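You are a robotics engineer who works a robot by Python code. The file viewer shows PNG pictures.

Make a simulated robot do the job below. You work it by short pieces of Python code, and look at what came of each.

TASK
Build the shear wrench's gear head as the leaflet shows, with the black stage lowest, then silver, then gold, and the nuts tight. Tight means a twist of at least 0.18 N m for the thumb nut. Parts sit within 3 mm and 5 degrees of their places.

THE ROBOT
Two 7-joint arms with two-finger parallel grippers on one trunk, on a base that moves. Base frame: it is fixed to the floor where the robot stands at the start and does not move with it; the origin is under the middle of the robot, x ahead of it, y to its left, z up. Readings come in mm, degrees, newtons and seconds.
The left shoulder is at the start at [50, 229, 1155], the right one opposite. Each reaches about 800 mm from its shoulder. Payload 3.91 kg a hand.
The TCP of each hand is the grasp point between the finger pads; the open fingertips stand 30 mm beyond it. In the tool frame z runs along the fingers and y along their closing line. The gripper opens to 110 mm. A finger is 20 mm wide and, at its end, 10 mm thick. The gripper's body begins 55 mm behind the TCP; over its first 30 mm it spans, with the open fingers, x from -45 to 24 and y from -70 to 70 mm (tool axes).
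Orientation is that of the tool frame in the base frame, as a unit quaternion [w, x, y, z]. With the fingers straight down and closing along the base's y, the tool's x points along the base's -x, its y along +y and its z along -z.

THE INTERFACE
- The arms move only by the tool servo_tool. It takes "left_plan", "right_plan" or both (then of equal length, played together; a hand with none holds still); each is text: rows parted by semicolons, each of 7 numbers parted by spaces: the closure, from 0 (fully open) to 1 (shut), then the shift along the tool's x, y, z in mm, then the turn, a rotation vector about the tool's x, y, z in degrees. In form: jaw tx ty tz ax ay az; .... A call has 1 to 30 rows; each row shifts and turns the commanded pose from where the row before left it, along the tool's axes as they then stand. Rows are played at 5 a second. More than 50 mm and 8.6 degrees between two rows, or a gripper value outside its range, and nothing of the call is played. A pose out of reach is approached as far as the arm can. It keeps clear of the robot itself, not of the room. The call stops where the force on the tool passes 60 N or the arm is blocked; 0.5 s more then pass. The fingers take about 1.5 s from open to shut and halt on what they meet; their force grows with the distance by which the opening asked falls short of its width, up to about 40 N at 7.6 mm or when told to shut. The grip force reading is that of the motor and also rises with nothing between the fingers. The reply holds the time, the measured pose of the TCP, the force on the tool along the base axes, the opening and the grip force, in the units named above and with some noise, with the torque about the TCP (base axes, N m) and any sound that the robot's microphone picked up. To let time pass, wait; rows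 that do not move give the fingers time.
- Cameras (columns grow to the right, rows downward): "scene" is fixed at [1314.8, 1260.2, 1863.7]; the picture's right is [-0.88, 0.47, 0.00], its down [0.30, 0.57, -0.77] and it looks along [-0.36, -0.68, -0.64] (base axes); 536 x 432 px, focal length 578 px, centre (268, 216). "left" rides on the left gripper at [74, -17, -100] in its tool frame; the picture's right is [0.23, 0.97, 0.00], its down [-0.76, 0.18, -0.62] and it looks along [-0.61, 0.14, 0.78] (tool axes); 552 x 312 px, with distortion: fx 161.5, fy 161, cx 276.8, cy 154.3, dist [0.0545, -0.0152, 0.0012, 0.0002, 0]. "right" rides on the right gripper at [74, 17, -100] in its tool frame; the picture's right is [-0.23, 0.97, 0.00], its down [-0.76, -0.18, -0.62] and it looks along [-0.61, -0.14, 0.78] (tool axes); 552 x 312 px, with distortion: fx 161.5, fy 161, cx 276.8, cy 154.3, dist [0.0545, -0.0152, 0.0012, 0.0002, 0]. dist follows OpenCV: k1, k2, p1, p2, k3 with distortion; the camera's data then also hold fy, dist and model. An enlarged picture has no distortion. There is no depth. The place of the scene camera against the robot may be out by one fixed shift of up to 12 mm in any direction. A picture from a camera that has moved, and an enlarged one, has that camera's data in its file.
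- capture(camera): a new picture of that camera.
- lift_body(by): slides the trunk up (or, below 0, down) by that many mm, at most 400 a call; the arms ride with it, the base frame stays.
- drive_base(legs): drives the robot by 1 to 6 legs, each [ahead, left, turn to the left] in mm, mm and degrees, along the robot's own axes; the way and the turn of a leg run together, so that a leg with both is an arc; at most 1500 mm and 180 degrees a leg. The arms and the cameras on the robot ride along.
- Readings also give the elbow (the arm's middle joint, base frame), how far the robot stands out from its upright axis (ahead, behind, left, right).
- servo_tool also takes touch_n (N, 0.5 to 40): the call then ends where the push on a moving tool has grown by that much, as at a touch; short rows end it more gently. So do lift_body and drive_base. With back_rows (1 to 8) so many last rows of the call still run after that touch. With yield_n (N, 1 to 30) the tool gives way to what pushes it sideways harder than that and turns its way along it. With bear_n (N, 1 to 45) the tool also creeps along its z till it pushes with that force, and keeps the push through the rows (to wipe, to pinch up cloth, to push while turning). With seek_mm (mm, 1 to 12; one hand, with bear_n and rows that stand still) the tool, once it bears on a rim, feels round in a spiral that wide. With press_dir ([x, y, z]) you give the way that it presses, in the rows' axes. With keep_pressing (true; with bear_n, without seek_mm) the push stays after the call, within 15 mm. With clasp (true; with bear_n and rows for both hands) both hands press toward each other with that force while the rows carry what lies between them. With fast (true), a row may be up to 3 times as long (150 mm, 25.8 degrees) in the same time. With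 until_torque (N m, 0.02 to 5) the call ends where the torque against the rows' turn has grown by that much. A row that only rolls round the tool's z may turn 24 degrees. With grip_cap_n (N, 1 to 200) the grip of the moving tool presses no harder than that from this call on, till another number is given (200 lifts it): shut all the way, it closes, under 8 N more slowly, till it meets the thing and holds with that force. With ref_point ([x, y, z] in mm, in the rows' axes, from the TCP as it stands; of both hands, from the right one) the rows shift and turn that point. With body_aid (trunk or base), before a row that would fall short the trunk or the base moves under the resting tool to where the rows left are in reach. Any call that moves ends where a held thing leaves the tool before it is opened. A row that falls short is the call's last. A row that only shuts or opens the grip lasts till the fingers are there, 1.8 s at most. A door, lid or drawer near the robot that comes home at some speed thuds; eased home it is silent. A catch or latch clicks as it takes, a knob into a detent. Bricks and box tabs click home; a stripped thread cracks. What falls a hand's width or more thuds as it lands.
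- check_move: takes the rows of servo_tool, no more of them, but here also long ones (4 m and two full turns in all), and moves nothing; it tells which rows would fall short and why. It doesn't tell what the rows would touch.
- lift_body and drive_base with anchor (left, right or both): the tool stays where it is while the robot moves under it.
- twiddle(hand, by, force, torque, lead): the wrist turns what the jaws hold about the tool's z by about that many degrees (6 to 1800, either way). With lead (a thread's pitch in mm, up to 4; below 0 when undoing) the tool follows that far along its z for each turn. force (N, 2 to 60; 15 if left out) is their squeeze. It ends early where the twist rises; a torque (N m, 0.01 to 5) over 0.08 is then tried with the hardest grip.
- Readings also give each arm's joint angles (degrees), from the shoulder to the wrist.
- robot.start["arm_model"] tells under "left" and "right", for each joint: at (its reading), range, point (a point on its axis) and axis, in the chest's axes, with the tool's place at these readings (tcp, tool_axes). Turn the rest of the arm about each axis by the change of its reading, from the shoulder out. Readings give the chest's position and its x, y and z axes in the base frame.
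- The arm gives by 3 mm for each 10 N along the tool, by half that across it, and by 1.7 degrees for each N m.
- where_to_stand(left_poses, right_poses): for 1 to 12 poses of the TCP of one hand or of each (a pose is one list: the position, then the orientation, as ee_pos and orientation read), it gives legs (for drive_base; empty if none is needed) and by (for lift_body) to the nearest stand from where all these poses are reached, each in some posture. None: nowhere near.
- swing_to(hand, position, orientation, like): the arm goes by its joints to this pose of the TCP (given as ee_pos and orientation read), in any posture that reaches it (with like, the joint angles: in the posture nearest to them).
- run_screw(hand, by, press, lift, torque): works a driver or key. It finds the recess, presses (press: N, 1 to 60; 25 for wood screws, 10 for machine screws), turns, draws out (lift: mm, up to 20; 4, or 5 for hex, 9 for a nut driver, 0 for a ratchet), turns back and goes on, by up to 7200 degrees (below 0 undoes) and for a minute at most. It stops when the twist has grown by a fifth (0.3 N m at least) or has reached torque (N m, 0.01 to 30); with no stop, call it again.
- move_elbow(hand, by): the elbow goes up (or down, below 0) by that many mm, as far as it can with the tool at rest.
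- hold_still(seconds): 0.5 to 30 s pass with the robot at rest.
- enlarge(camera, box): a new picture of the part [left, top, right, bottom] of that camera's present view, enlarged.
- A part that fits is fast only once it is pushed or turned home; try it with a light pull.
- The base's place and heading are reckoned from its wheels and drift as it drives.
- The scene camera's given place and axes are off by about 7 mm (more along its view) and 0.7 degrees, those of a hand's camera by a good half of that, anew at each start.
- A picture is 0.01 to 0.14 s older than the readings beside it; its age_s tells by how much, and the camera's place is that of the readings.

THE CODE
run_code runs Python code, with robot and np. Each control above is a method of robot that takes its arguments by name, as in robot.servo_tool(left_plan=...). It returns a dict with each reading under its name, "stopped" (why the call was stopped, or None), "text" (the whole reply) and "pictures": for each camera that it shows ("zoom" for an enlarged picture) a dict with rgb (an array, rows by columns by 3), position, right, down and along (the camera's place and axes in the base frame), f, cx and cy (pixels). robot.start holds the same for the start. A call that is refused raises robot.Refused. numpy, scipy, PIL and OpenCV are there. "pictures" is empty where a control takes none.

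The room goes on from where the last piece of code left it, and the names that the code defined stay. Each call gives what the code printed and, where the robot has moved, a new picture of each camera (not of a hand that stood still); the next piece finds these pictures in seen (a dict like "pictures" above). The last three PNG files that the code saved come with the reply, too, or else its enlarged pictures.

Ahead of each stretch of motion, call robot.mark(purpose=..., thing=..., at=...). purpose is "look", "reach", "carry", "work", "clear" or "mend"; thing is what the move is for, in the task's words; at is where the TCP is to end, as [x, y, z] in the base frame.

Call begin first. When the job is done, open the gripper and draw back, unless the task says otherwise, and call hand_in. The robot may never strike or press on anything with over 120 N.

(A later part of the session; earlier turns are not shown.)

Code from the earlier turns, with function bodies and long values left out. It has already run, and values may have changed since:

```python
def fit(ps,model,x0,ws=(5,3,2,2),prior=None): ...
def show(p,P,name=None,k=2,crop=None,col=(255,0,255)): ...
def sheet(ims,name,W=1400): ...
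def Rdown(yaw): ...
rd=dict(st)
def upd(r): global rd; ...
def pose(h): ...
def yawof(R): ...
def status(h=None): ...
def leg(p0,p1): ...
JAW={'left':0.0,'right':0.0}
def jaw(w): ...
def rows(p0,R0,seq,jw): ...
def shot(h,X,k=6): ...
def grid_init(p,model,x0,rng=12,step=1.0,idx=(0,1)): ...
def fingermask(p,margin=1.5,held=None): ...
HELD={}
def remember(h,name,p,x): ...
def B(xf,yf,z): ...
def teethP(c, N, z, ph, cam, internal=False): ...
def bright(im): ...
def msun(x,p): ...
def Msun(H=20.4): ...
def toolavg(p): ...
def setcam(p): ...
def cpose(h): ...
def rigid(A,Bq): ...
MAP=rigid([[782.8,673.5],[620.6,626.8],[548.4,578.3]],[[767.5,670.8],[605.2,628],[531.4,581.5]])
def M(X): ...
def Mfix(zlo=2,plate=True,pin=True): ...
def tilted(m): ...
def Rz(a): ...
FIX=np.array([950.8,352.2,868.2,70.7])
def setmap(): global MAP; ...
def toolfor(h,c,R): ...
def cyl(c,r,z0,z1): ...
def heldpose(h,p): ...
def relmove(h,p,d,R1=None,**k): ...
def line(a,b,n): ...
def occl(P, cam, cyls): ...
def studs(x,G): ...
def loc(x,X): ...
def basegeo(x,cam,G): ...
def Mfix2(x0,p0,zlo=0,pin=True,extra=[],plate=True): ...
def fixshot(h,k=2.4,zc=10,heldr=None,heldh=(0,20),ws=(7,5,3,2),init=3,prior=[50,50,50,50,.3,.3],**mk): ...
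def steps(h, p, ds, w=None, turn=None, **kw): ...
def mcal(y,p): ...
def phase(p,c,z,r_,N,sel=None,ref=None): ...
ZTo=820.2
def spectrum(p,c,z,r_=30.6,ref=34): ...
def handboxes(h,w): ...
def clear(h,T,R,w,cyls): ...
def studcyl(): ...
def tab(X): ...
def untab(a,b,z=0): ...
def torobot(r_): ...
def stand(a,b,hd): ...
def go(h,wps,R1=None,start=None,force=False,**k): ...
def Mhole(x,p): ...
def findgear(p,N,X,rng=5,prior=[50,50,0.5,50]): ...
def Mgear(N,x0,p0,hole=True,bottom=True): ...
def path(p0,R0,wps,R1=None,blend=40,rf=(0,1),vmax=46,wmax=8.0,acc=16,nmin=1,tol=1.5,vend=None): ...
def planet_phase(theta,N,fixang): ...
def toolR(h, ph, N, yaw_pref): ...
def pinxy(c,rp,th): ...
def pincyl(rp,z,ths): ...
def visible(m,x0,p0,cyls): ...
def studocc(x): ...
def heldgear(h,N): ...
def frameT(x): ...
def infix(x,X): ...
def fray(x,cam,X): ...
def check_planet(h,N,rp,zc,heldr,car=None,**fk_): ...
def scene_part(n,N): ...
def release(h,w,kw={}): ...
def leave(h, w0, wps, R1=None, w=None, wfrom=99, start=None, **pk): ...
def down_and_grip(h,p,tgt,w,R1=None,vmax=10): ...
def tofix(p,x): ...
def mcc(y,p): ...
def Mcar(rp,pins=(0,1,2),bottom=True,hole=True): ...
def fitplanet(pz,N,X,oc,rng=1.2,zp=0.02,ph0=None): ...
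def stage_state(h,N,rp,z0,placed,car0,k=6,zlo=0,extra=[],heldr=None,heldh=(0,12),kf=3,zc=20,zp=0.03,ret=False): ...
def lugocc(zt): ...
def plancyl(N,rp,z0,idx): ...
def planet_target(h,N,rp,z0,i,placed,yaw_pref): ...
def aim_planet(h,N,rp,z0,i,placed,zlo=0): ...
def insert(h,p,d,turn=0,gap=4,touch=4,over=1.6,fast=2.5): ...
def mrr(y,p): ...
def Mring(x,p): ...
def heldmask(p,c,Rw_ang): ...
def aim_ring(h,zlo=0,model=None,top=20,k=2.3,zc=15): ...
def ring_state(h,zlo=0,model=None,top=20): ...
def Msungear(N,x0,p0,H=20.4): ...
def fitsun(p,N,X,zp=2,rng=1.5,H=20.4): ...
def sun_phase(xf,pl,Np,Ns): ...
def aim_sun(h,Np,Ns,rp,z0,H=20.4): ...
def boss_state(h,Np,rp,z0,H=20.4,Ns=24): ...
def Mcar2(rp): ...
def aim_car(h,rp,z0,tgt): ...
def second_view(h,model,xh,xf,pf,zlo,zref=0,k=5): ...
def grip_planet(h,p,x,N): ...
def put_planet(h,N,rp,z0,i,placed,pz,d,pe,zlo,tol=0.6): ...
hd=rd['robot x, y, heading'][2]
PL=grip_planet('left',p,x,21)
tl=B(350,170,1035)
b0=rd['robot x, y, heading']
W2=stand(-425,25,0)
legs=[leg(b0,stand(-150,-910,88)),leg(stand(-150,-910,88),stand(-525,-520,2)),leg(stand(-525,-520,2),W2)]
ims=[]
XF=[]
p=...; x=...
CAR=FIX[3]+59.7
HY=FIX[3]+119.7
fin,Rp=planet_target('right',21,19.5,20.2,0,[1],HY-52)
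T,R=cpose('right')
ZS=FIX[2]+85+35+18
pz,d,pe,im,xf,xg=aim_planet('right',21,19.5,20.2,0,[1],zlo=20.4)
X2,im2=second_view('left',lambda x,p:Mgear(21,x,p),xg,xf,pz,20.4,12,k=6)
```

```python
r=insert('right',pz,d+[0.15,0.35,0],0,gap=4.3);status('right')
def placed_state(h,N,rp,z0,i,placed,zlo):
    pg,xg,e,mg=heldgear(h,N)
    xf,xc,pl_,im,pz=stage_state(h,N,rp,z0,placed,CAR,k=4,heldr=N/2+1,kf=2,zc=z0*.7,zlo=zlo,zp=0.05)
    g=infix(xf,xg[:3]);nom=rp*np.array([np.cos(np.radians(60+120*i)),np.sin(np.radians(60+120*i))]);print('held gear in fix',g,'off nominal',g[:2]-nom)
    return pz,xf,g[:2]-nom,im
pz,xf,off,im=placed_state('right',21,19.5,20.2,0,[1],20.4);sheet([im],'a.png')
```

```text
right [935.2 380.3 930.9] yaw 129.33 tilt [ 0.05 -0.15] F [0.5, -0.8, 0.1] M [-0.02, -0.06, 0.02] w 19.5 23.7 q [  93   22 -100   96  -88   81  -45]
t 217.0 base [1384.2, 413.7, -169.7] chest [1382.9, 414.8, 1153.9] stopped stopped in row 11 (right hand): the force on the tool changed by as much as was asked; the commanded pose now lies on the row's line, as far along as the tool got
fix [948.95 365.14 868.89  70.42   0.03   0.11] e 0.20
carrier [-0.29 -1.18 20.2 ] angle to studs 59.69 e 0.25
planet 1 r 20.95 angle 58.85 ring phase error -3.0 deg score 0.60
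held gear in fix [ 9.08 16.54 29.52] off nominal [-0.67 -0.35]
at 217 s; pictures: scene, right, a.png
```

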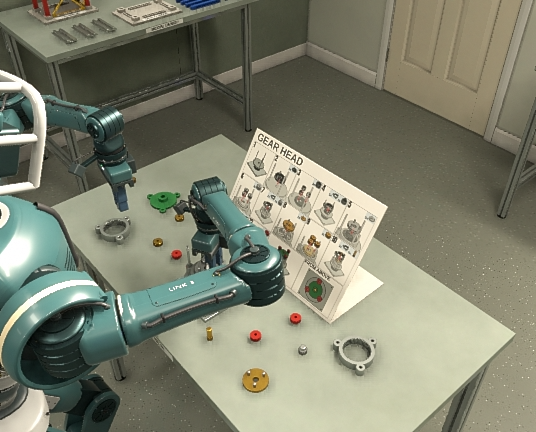

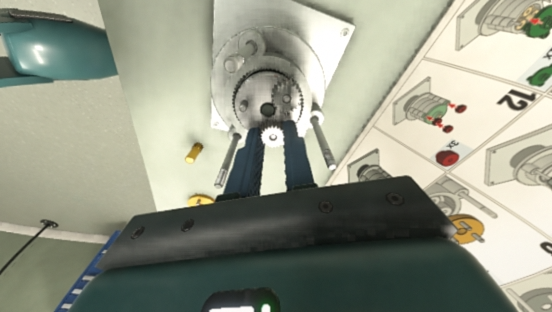

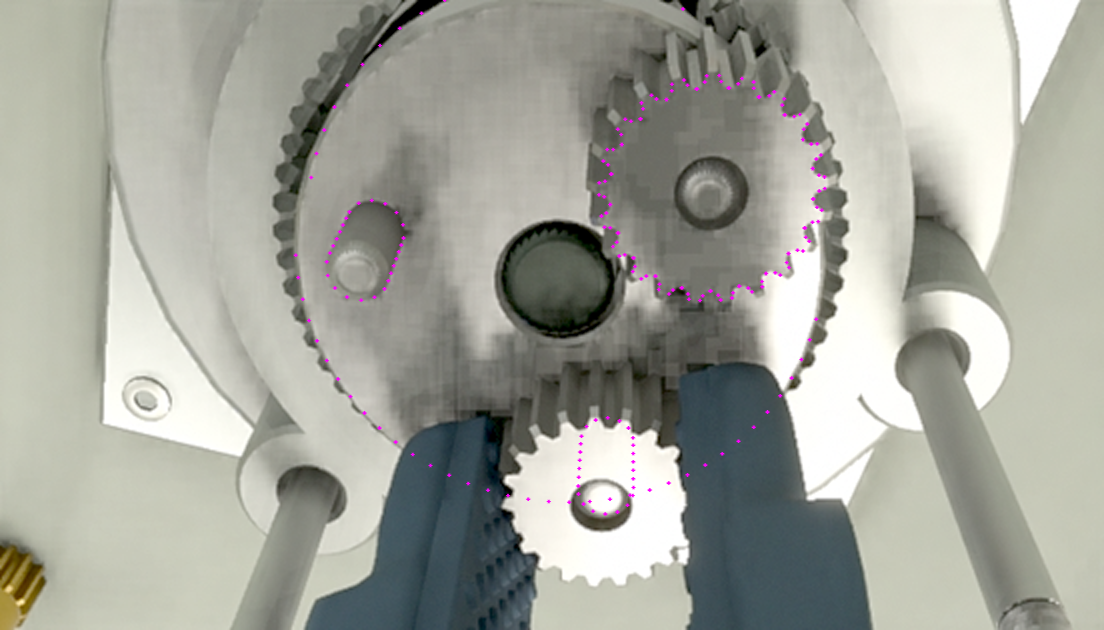

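```python
def leave(h,w0,wps,R1=None,w=None,wfrom=99,start=None,nudge=None,**pk):
    T,R=start or cpose(h);pre=[]
    if nudge is not None:
        n_=np.array(nudge,float);pre=rows(T,R,[(T+n_/2,R),(T+n_,R),(T+n_,R)],JAW[h]);T=T+n_;wps=[np.array(wps[0])+[n_[0],n_[1],0]]+list(wps[1:])
    seq=path(T,R,wps,R1,**pk)
    if wfrom==99: wfrom=next((j for j,(q,_) in enumerate(seq) if q[2]-30>FIX[2]+88),len(seq)-1)+1
    jw=[jaw(w0) if (w is None or j<wfrom) else jaw(w) for j in range(len(seq))]
    rr=pre+['%.4f 0 0 0 0 0 0'%jaw(w0)]+rows(T,R,seq,jw)
    t=robot.check_move(**{h+'_plan':'; '.join(rr[:30])})['text']
    if 'every row is in reach' not in t: raise RuntimeError(t)
    for i in range(0,len(rr),30):
        r=upd(robot.servo_tool(**{h+'_plan':'; '.join(rr[i:i+30])}))
        if r['stopped']: break
    JAW[h]=jw[-1];return r
r2=M([782.8,673.55,ZTo]);a2=-54.95+MAP[2]+240;print(r2,a2)
T,R=pz['T'],pz['R'];c,Rf=frameT(xf)
robot.mark(purpose='reach',thing='ring gear',at=list(map(float,r2+[0,0,38])))
r=leave('right',27,[[T[0],T[1],ZS-8],untab(70,-250,ZS-8),r2+[0,0,120],r2+[0,0,70]],Rdown(a2),w=90,start=(T,R),nudge=Rf@[1.1,0.9,0],rf=(0.25,0.8),blend=[28,100,40]);status('right')
p=fingermask(shot('right',r2+[0,0,15],2.6),1);xr2,e=fit(p,Mring,grid_init(p,Mring,[*r2,a2],8,0.7),ws=(6,4,3,2));print(xr2,e,p['T']);PR2=p
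im=show(p,Mring(xr2,p)[0]);
xf,xc,pl_,im2,_=stage_state('left',21,19.5,20.2,[0,1],CAR,zlo=20.4);sheet([im,im2],'a.png',1200)
```

```text
[756.73 697.78 820.2 ] 182.96999999999997
right [758.4 697.4 891.1] yaw -177.36 tilt [-0.    0.11] F [1.0, 0.6, 1.3] M [0.03, 0.01, -0.01] w 90.0 0.1 q [  86   47  -98   61  -87   79 -158]
t 222.0 base [1384.2, 413.7, -169.7] chest [1384.8, 414.2, 1157.0] stopped None
[758.   693.95 818.91 183.06] 0.20297415541485994 [758.35 697.7  891.35]
fix [949.87 363.82 869.27  70.09  -0.13  -0.04] e 0.22
carrier [-0.54  0.53 20.2 ] angle to studs 57.28 e 0.24
planet 0 r 20.95 angle 57.03 ring phase error -4.9 deg score 0.70
planet 1 r 19.60 angle 54.99 ring phase error 4.9 deg score 0.70
at 222 s; pictures: scene, right, a.png
```

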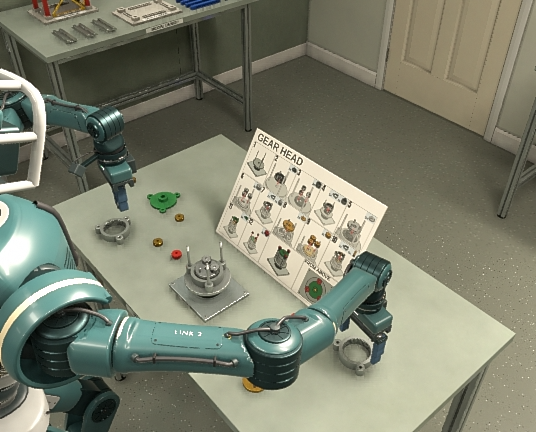

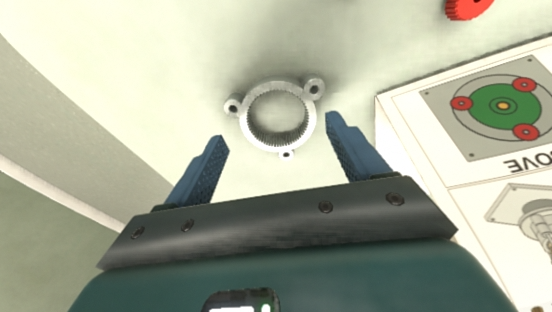

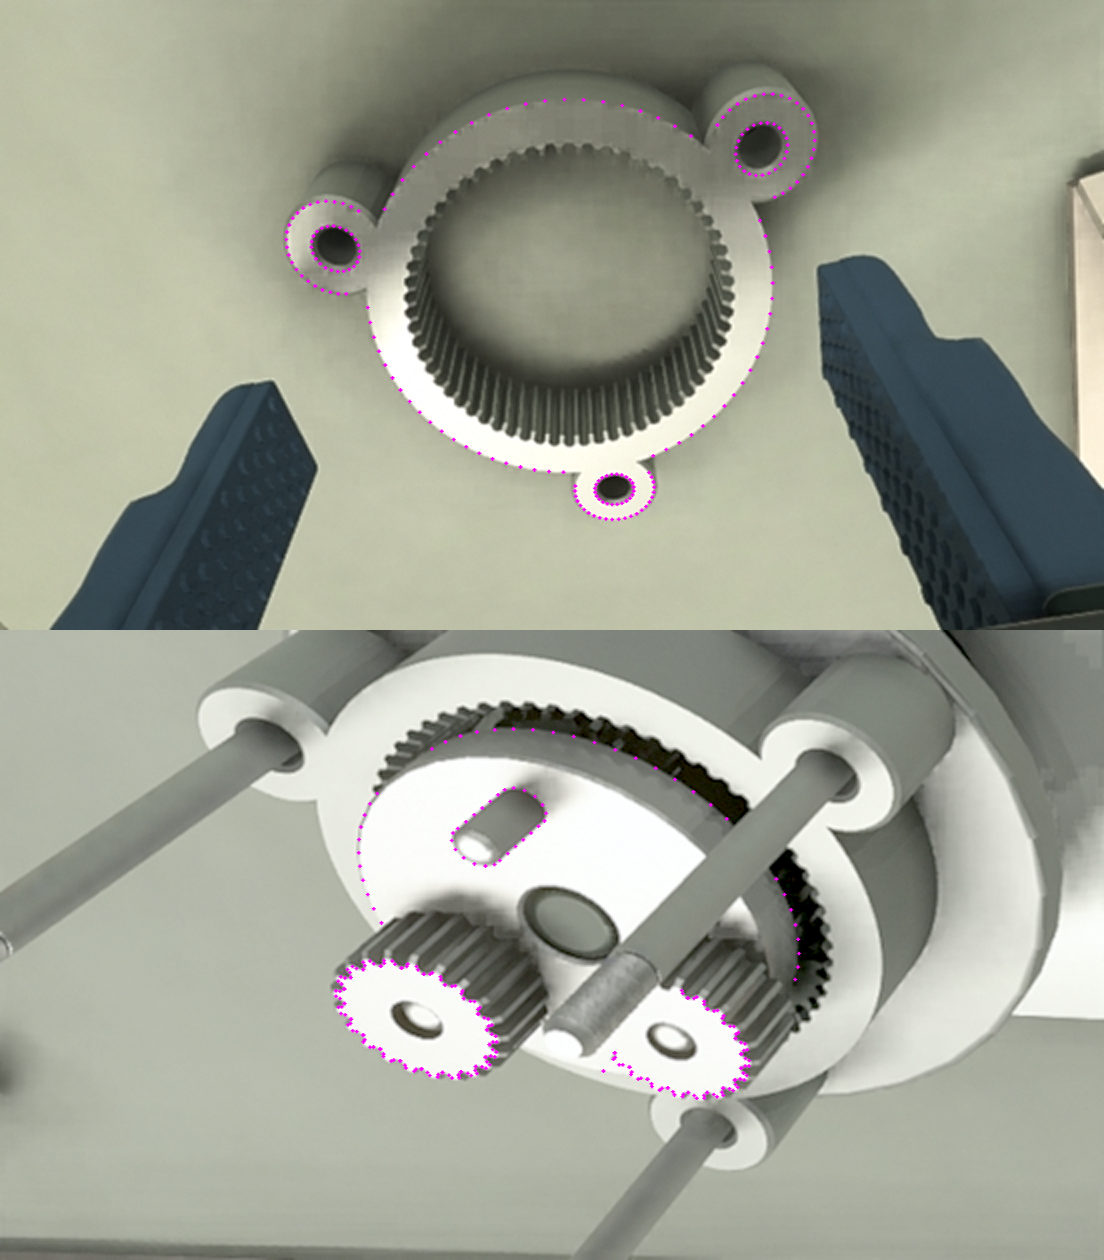

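```python
Z1=20.5;CAR=FIX[3]+57.3
fin,Rp=planet_target('left',21,19.5,Z1,2,[0,1],HY-3)
T,R=cpose('left')
robot.mark(purpose='carry',thing='silver planet gear',at=list(map(float,fin)))
r=go('left',[[fin[0],fin[1],ZS],fin+[0,0,16.5]],Rp,start=(T,R),rf=(0,0.7),blend=28,tol=1.0);status('left')
pz,d,pe,im,xf,xg=aim_planet('left',21,19.5,Z1,2,[0,1],zlo=20.4);sheet([im],'a.png',1200)
```

```text
yaw -171.9 [(5.5, 'finger', 'stud2'), (7.5, 'tip', 'planet0'), (7.7, 'finger', 'stud0')]
left [969.9 366.9 947.6] yaw -171.98 tilt [-0.24  0.21] F [1.1, 0.9, 0.4] M [0.02, 0.01, 0.04] w 19.2 20.0 q [ 86  11 -88  94  86 -91  80]
t 224.6 base [1384.2, 413.7, -169.7] chest [1383.5, 414.1, 1154.6] stopped None
gear [970.46 366.75 914.03 -73.79] 0.23 [ 0.1   0.03 33.05]
fix [949.79 364.23 868.27  70.26   0.02  -0.07] e 0.21
carrier [-0.89  0.84 20.5 ] angle to studs 57.14 e 0.20
planet 0 r 21.37 angle 57.34 ring phase error 4.9 deg score nan
planet 1 r 19.55 angle 53.05 ring phase error 1.9 deg score 0.20
need [ -2.23   0.83 -17.25] turn 0.6
at 225 s; pictures: scene, left, a.png
```

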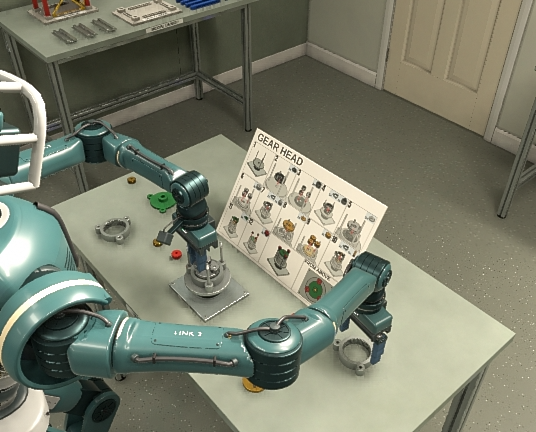

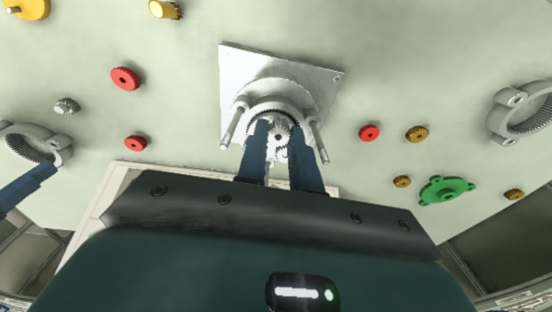

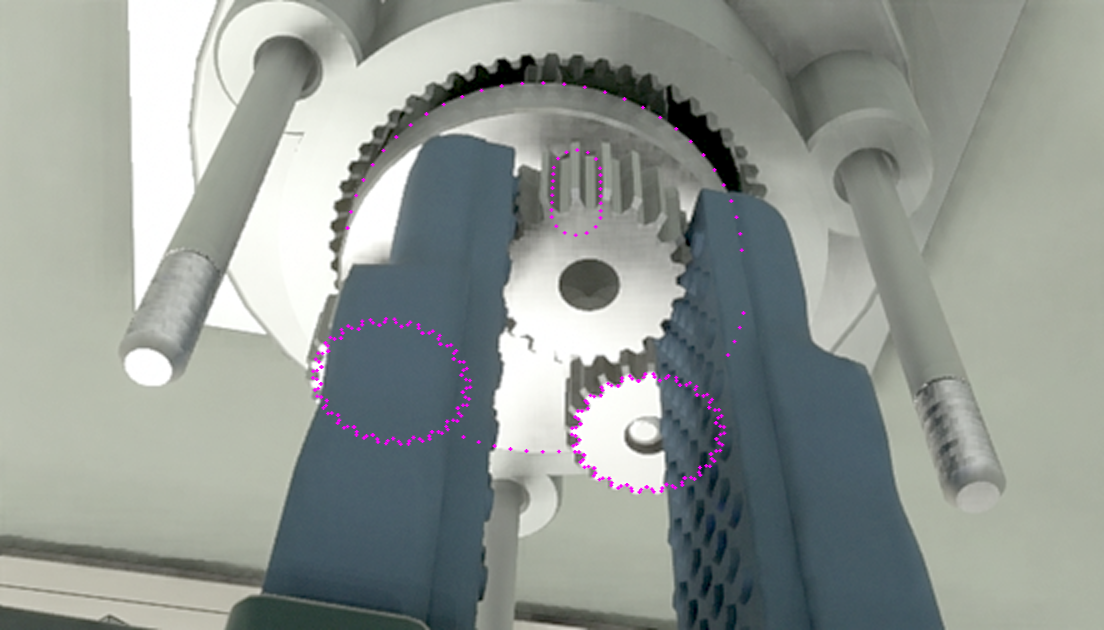

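```python
r=insert('left',pz,np.array([-1.9,0.6,-17.0]),0,gap=5);status('left')
pz,xf,off,im=placed_state('left',21,19.5,Z1,2,[0,1],20.4)
pg=shot('left',pose('left')[0]-[0,0,22],6);sheet([im,show(pg,None)],'a.png',1200)
```

```text
left [967.4 367.9 940.2] yaw -171.98 tilt [-0.24  0.21] F [0.6, 0.2, -0.4] M [-0.01, 0.01, 0.0] w 19.2 19.3 q [ 85  10 -89  93  85 -90  80]
t 226.4 base [1384.2, 413.7, -169.7] chest [1383.5, 414.1, 1154.5] stopped stopped in row 7 (left hand): the force on the tool changed by as much as was asked; the commanded pose now lies on the row's line, as far along as the tool got
fix [949.45 364.46 868.28  70.17   0.08  -0.05] e 0.23
carrier [-0.88  0.85 20.5 ] angle to studs 57.23 e 0.24
planet 0 r 21.85 angle 56.44 ring phase error 3.4 deg score nan
planet 1 r 19.36 angle 53.91 ring phase error 3.6 deg score 0.17
held gear in fix [  9.93 -16.08  39.1 ] off nominal [0.18 0.81]
at 226 s; pictures: scene, left, a.png
```

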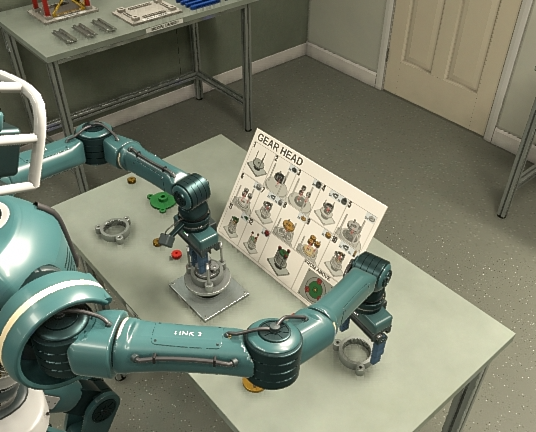

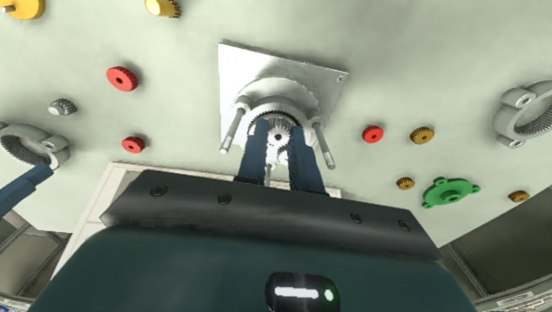

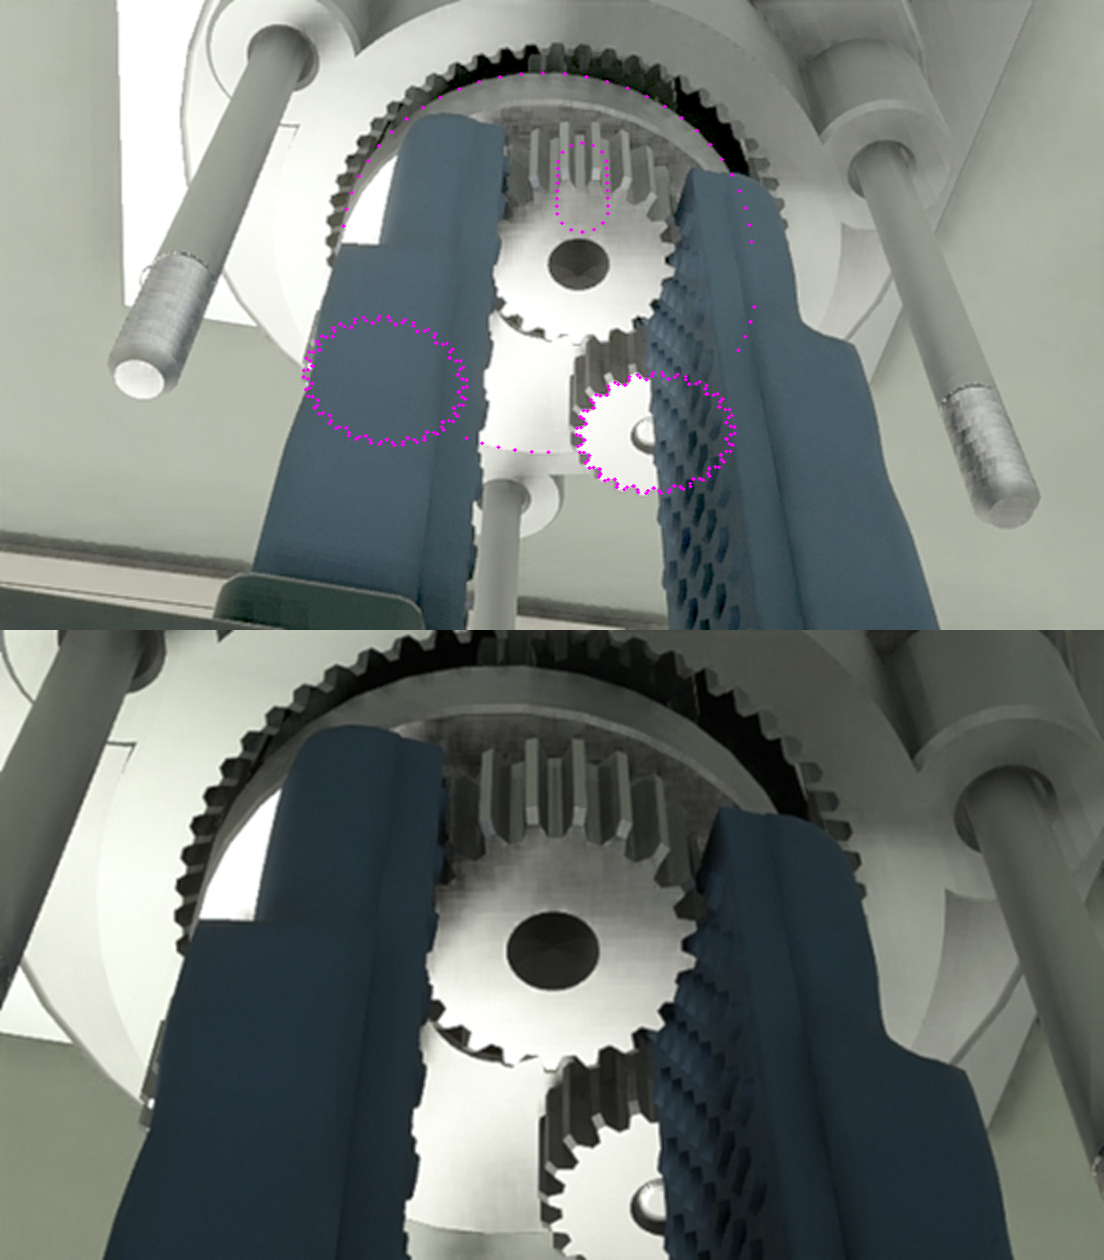

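```python
r=steps('left',pz,[[.14,-.8,-0.2]]+[[0,0,-1.0]]*2+[[0,0,-2.2]]*3+[[0,0,-1.3]]*3,touch_n=5);status('left')
pz,xf,off,im=placed_state('left',21,19.5,Z1,2,[0,1],20.4)
pg=shot('left',pose('left')[0]-[0,0,22],6);sheet([im,show(pg,None)],'a.png',1200)
```

```text
left [967.6 367.7 929.9] yaw -171.98 tilt [-0.24  0.21] F [0.7, -0.2, 0.7] M [-0.01, 0.01, -0.02] w 19.2 19.5 q [ 84  11 -89  93  84 -90  79]
t 228.9 base [1384.2, 413.7, -169.7] chest [1383.5, 414.2, 1154.5] stopped stopped in row 9 (left hand): the force on the tool changed by as much as was asked; the commanded pose now lies on the row's line, as far along as the tool got
fix [949.61 364.68 868.15  70.23   0.1   -0.05] e 0.23
carrier [-2.01  0.39 20.5 ] angle to studs 57.17 e 0.21
planet 0 r 22.57 angle 60.59 ring phase error -6.1 deg score nan
planet 1 r 20.21 angle 51.54 ring phase error -1.9 deg score 0.24
held gear in fix [  8.7  -16.01  29.56] off nominal [-1.05  0.88]
at 229 s; pictures: scene, left, a.png
```

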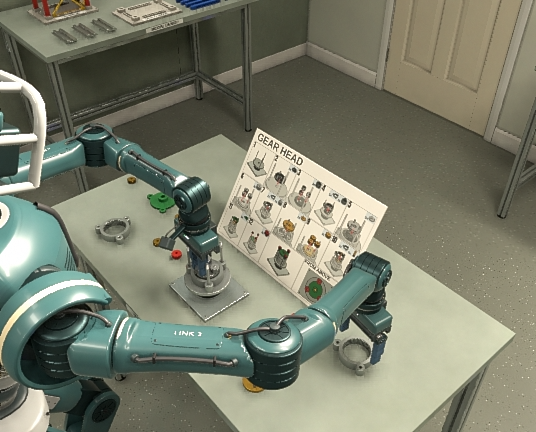

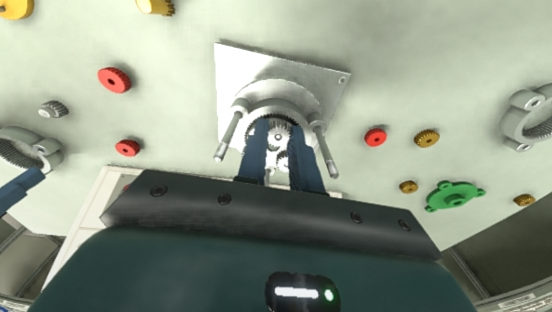

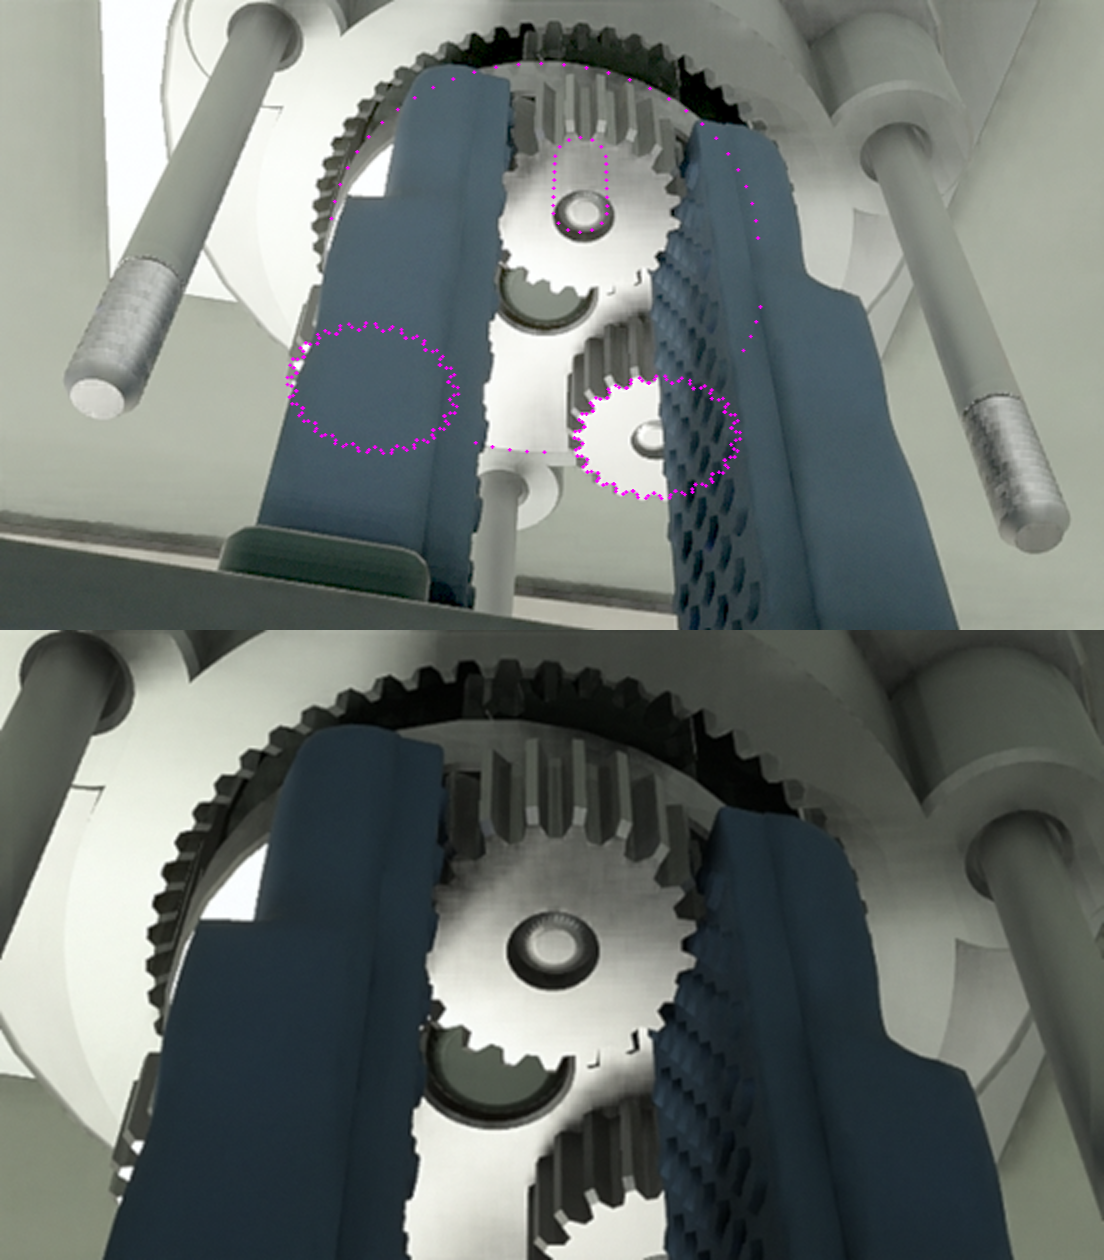

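```python
c,Rf=frameT(xf);n_=Rf@[1.82,-1.15,0]
r=steps('left',pz,[n_/2,n_/2]);status('left')
pz,xf,off,im=placed_state('left',21,19.5,Z1,2,[0,1],20.4)
pg=shot('left',pose('left')[0]-[0,0,22],6);sheet([im,show(pg,None)],'a.png',1200)
```

```text
left [969.8 368.  931.3] yaw -171.98 tilt [-0.24  0.21] F [-1.3, 0.0, 0.3] M [-0.01, 0.02, -0.01] w 19.2 19.3 q [ 84  11 -89  93  84 -90  80]
t 229.7 base [1384.2, 413.7, -169.7] chest [1383.4, 414.1, 1154.6] stopped None
fix [949.57 365.33 868.72  70.22   0.1   -0.11] e 0.24
carrier [-0.45  0.74 20.5 ] angle to studs 57.18 e 0.17
planet 0 r 21.15 angle 54.31 ring phase error -0.7 deg score nan
planet 1 r 19.32 angle 55.24 ring phase error 5.1 deg score 0.11
held gear in fix [  9.95 -17.87  29.47] off nominal [ 0.2  -0.98]
at 230 s; pictures: scene, a.png
```

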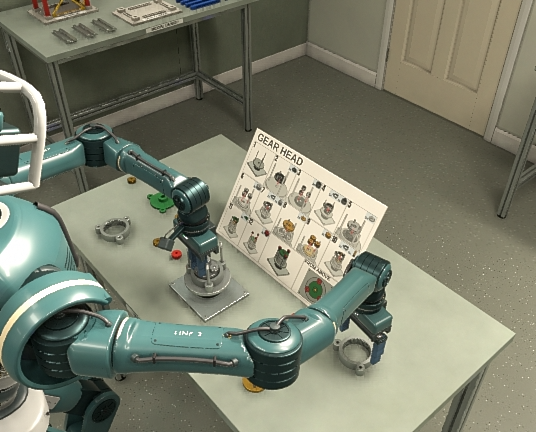

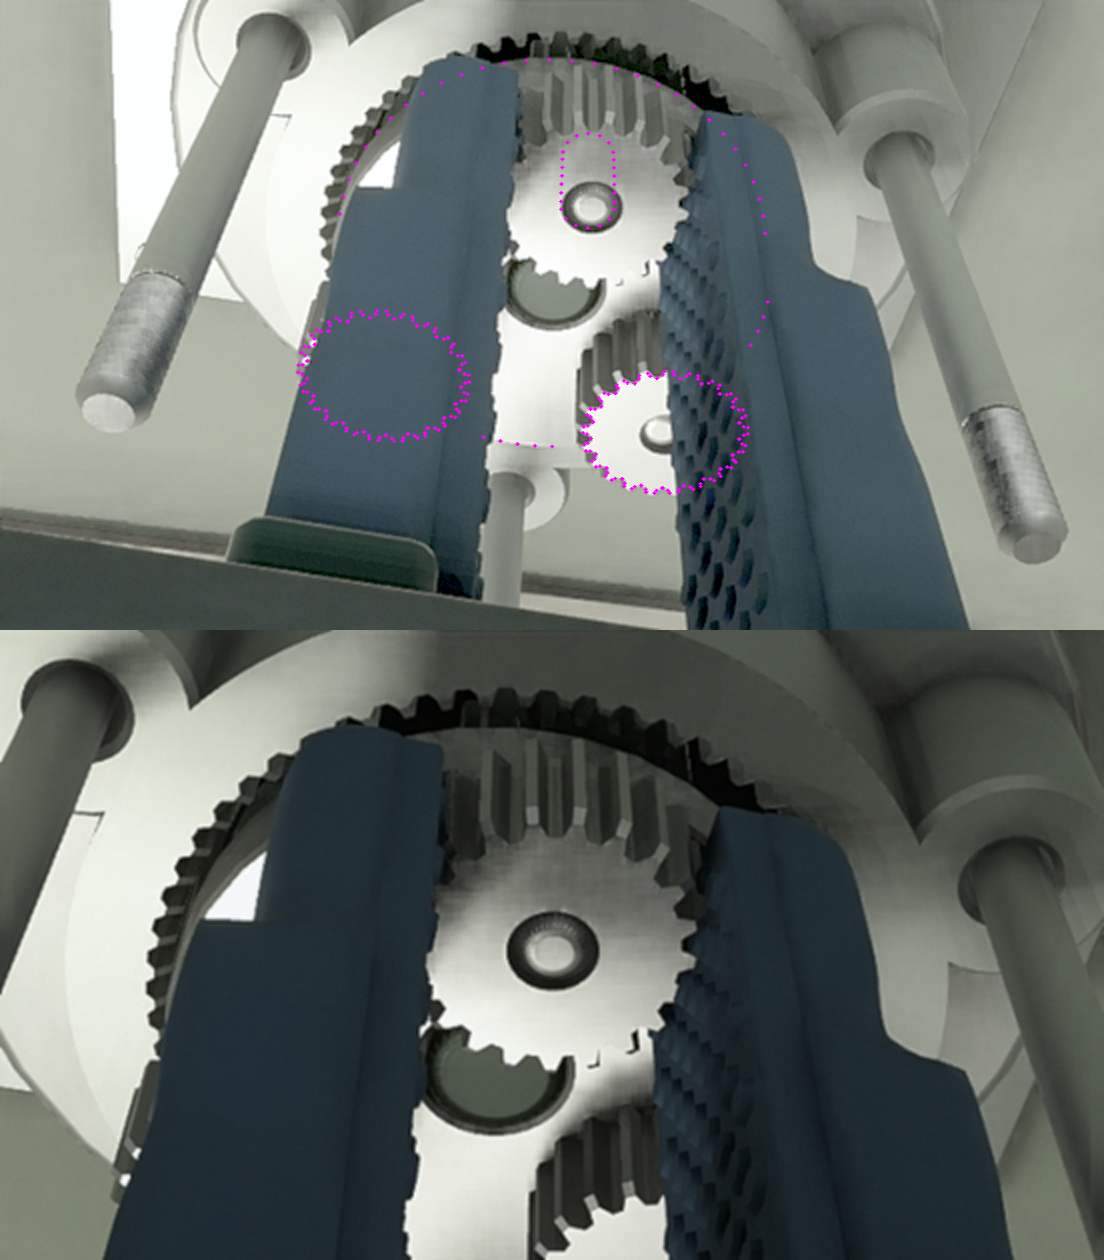

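```python
c,Rf=frameT(xf);T,R=pz['T'],pz['R'];LREST=untab(-70,195,1020)
robot.mark(purpose='clear',thing='silver planet gear',at=list(map(float,LREST)))
r=leave('left',26,[[T[0],T[1],ZS-5],LREST],Rdown(HY-15),w=40,start=(T,R),nudge=Rf@[0.58,0.8,0],rf=(0.4,1),blend=30);status('left')
xf,xc,pl_,im2,_=stage_state('left',21,19.5,Z1,[0,1,2],CAR,zlo=20.4);print([infix(xf,v[:3]) for v in pl_.values()])
p=fingermask(shot('right',r2+[0,0,15],2.6),1);x,e=fit(p,Mring,grid_init(p,Mring,xr2,3,0.7),ws=(6,4,3,2));print(x,e,p['T'])
sheet([im2,show(p,Mring(x,p)[0])],'a.png',1200)
```

```text
left [1053.   184.7 1021.3] yaw 175.30 tilt [ 0.1  -0.46] F [0.0, -0.2, 0.1] M [0.0, 0.0, -0.01] w 40.2 0.0 q [  89   47  -78  122   96 -101   60]
t 233.1 base [1384.2, 413.7, -169.7] chest [1384.0, 414.8, 1155.3] stopped None
fix [949.5  362.9  869.14  70.17  -0.23   0.07] e 0.22
planet 0 r 20.28 angle 55.57 ring phase error -7.2 deg score 0.74
planet 1 r 19.08 angle 58.19 ring phase error -5.7 deg score 0.62
planet 2 r 20.07 angle 59.82 ring phase error 4.3 deg score 0.53
[array([11.35, 16.73, 28.65]), array([-19.18,   0.6 ,  28.52]), array([  9.86, -17.42,  28.64])]
[757.61 694.17 819.17 183.01] 0.22953390493021664 [758.51 697.95 891.5 ]
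at 233 s; pictures: scene, left, a.png
```

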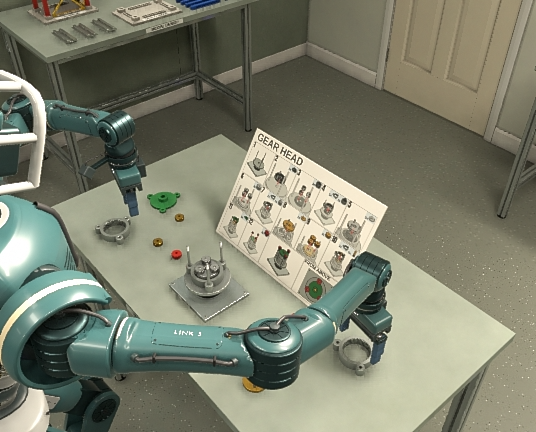

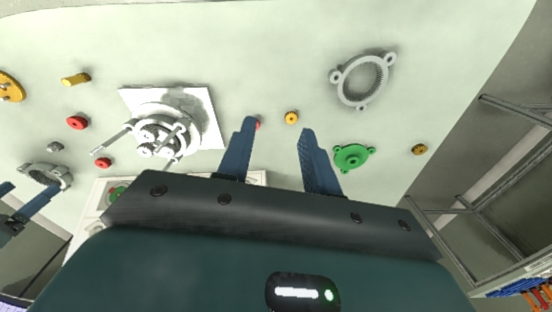

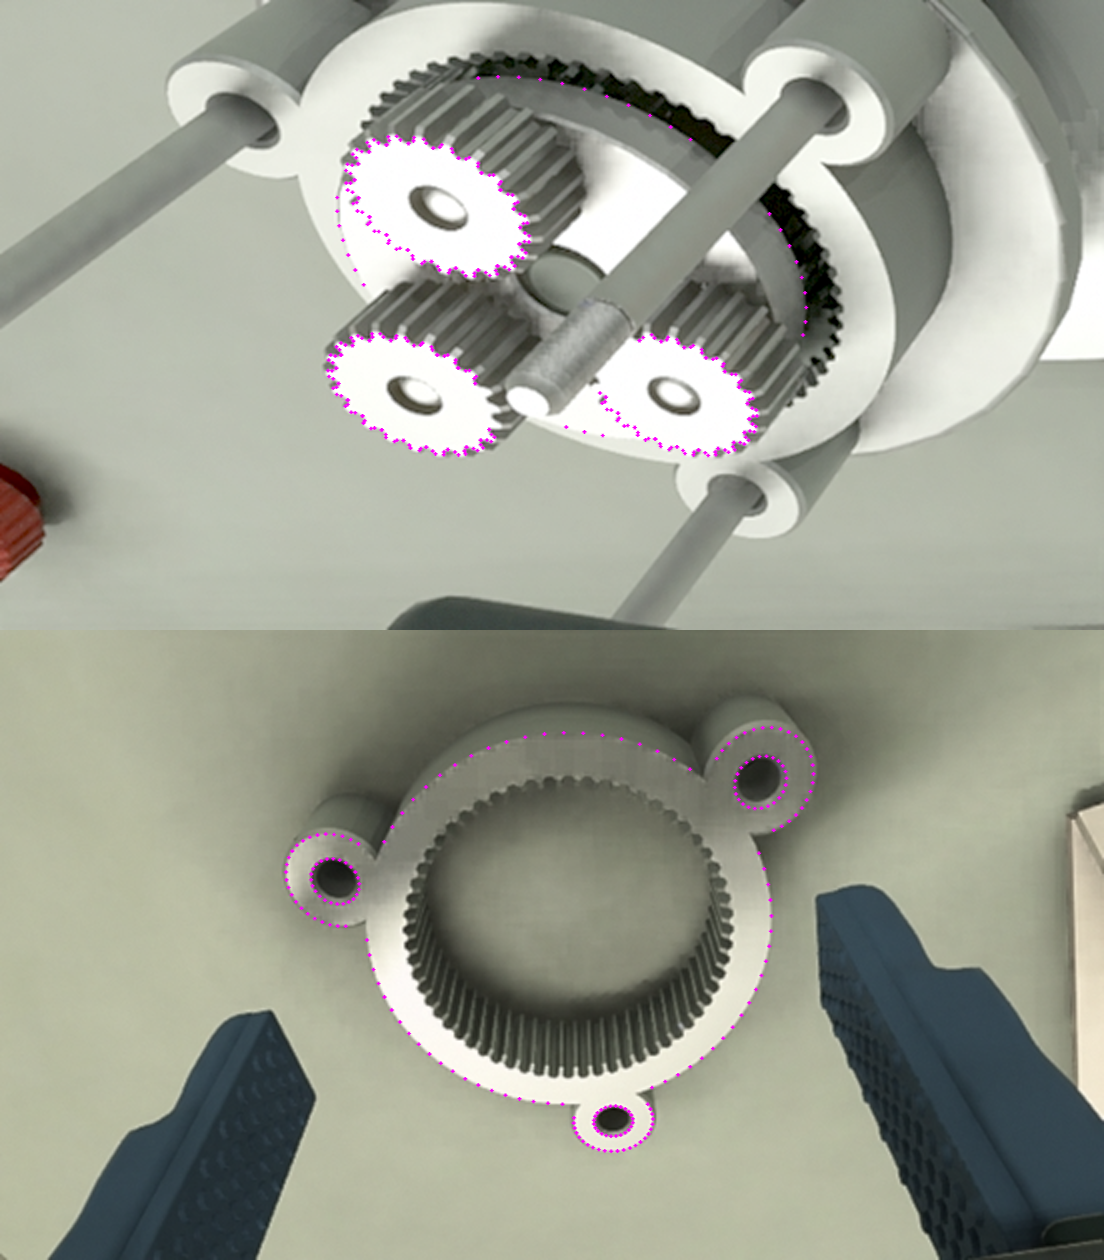

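```python
CAR=FIX[3]+58
def grip_ring(h,p,x):
    Rg=Rdown(x[3]);tg=x[:3]+[0,0,38]-2*Rg[:,0]
    r=down_and_grip(h,p,tg,69,Rg);status(h)
    p=fingermask(shot(h,x[:3]+[0,0,15],2.3),1);x1,e=fit(p,Mring,x,ws=(6,4,3,2,1.5));print(x1,e,p['R'].T@(x1[:3]-p['T']),yawof(p['R'])%360)
    remember(h,'ring',p,x1);assert e<.4 and 74<rd[h+'_gripper_width']<77
    return p
robot.mark(purpose='reach',thing='ring gear',at=list(map(float,x[:3]+[0,0,38])))
PH=grip_ring('right',p,x)
Rp=Rz(FIX[3]+120)@HELD['right']['R'].T;print(yawof(Rp))
hv=toolfor('right',[*FIX[:2],FIX[2]+85+5],Rp);T,R=PH['T'],PH['R']
robot.mark(purpose='carry',thing='ring gear',at=list(map(float,hv-[0,0,70])))
r=go('right',[T+[8,0,70],untab(50,-240,hv[2]+18),hv+[0,0,18],hv],Rp,start=(T,R),rf=(0.3,0.8),blend=[45,100,17]);status('right')
pf,d,turn,xr,xf,im=aim_ring('right',zlo=20.4);sheet([im],'a.png')
```

```text
right [754.5 692.8 856.9] yaw -176.68 tilt [0. 0.] F [0.5, 0.5, 0.2] M [0.02, 0.02, 0.01] w 75.7 35.7 q [  83   45 -100   58  -87   75 -160]
t 235.3 base [1384.2, 413.7, -169.7] chest [1384.0, 414.9, 1155.3] stopped None
[756.25 693.26 818.85 183.1 ] 0.2371939307282936 [ 1.87 -0.16 38.24] 183.24619833093158
-169.75160294884856
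right [946.  364.2 997.8] yaw -169.79 tilt [0.23 0.02] F [0.2, -0.4, -3.2] M [-0.01, -0.04, 0.04] w 75.7 35.5 q [  99   20  -94   96  -82   88 -104]
t 238.7 base [1384.2, 413.7, -169.7] chest [1383.7, 414.7, 1153.7] stopped None
held [ 948.39  364.34  960.16 -169.85   -0.46   -0.13] 0.24 [ 1.76 -0.12 38.24]
fix [949.8  364.41 868.73  70.61  -0.05  -0.31] 0.23
to stud tops [ 0.94  0.14 -6.44] turn 0.46
at 239 s; pictures: scene, right, a.png
```

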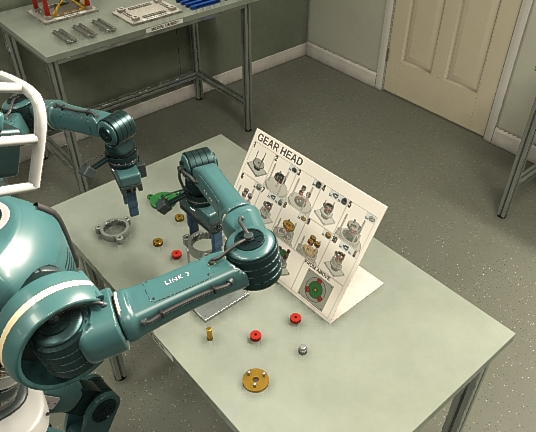

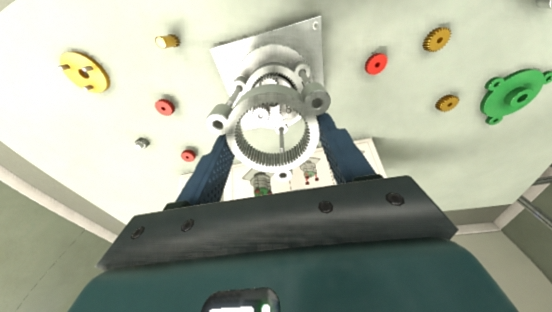

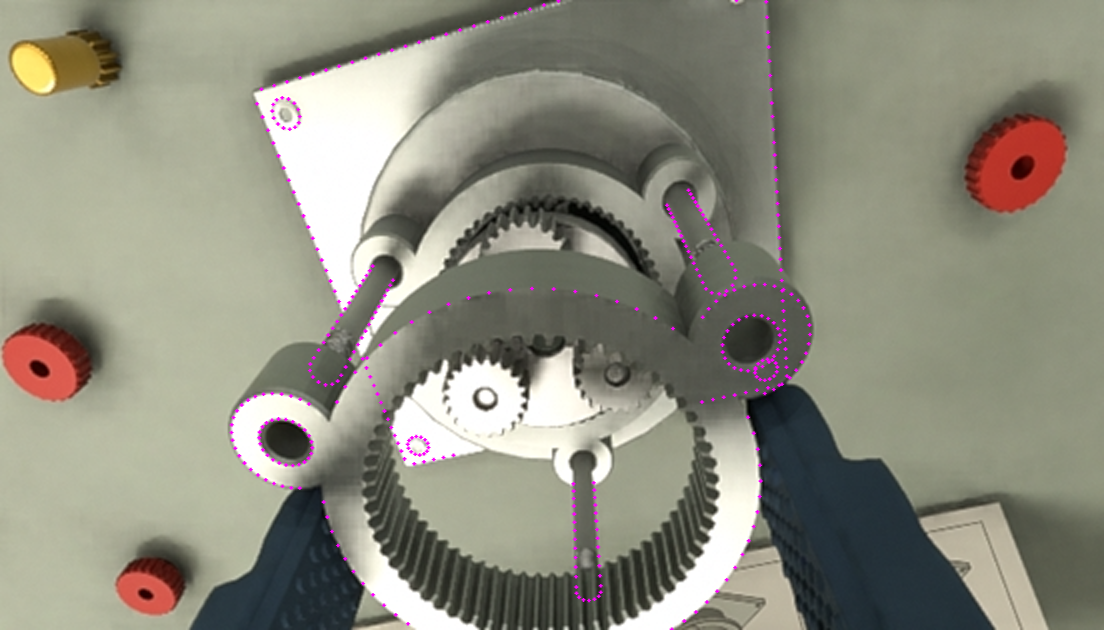

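```python
def thread_ring(h,pf,d,turn,ztop,bias=(0,0),touch=6):
    gap=-d[2];tot=gap+85-(ztop+2.3)
    ds=[[d[0]+bias[0],d[1]+bias[1],-1.5]];done=1.5
    while done<tot-0.01:
        s=1.8 if done<gap+3.5 else (2.5 if done>tot-5 else 5);s=min(s,tot-done);ds.append([0,0,-s]);done+=s
    return steps(h,pf,ds,turn=[turn]+[0]*(len(ds)-1),touch_n=touch)
r=thread_ring('right',pf,d,turn,40.5,bias=(0.25,0.2));status('right')
pf,xr,xf,im=ring_state('right',zlo=20.4);sheet([im],'a.png')
```

```text
right [948.7 363.7 949.5] yaw -169.67 tilt [-0.09 -0.24] F [-2.7, -0.1, -2.7] M [0.01, 0.09, -0.11] w 75.7 35.6 q [  94   20  -98   97  -87   83 -103]
t 241.9 base [1384.2, 413.6, -169.7] chest [1383.5, 414.8, 1153.7] stopped None
in fix [ 0.16 -0.83 43.05] turn 0.23 tilt [-0.47  0.6 ] tool [ 1.7  -0.15 38.25] 0.24 0.19
at 242 s; pictures: scene, right, a.png
```

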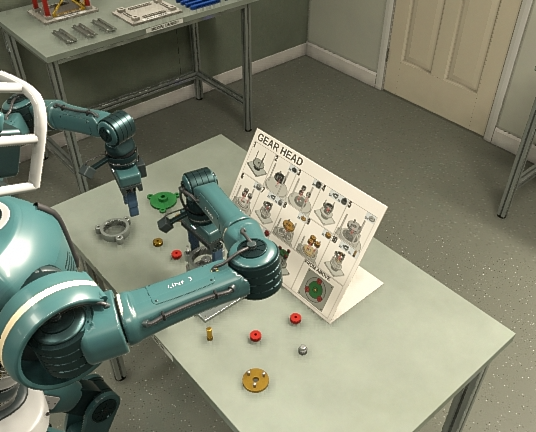

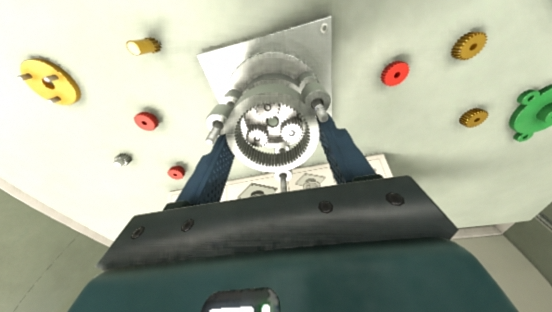

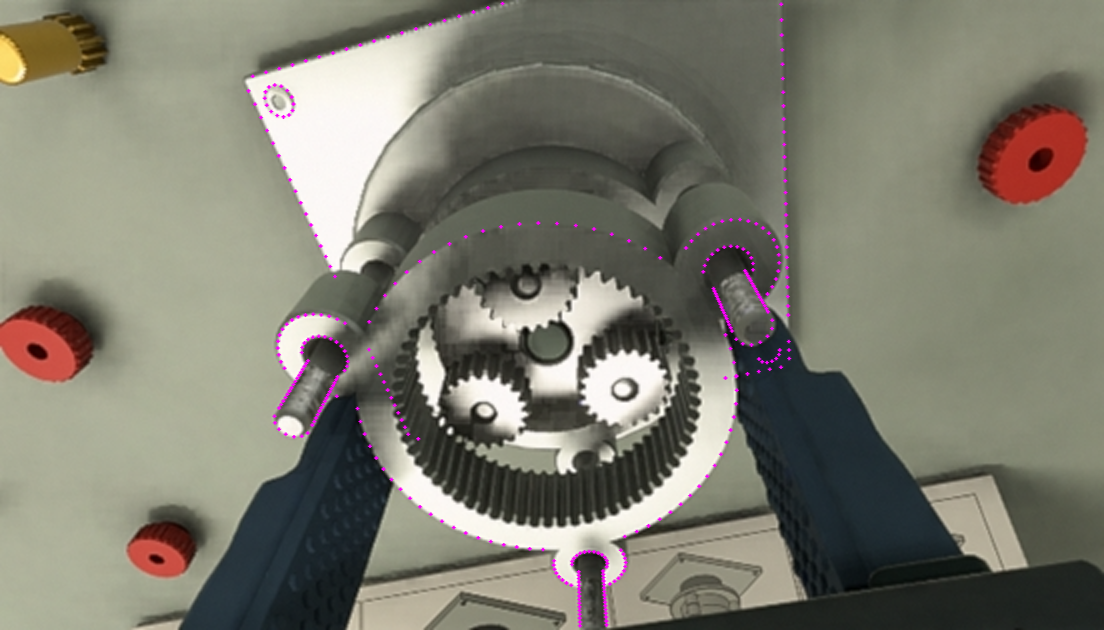

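```python
ds=[[-1.1,0.5,-0.8]]+[[0,0,-1.2]]*4+[[0,0,-2.5]]*6+[[0,0,-1.3]]*3
r=steps('right',pf,ds,turn=[-0.1]+[0]*(len(ds)-1),touch_n=5);status('right')
pf,xr,xf,im=ring_state('right',zlo=20.4);sheet([im],'a.png')
```

```text
right [947.1 364.9 927.3] yaw -169.67 tilt [0. 0.] F [-0.2, -0.8, -2.9] M [0.07, -0.01, -0.1] w 75.7 35.2 q [  92   20  -99   96  -89   82 -104]
t 245.4 base [1384.2, 413.7, -169.7] chest [1383.8, 414.7, 1153.6] stopped stopped in row 14 (right hand): the force on the tool changed by as much as was asked; the commanded pose now lies on the row's line, as far along as the tool got
in fix [ 0.65  0.57 20.48] turn 0.05 tilt [-0.04  0.42] tool [ 1.61 -0.19 38.35] 0.22 0.10
at 245 s; pictures: scene, right, a.png
```

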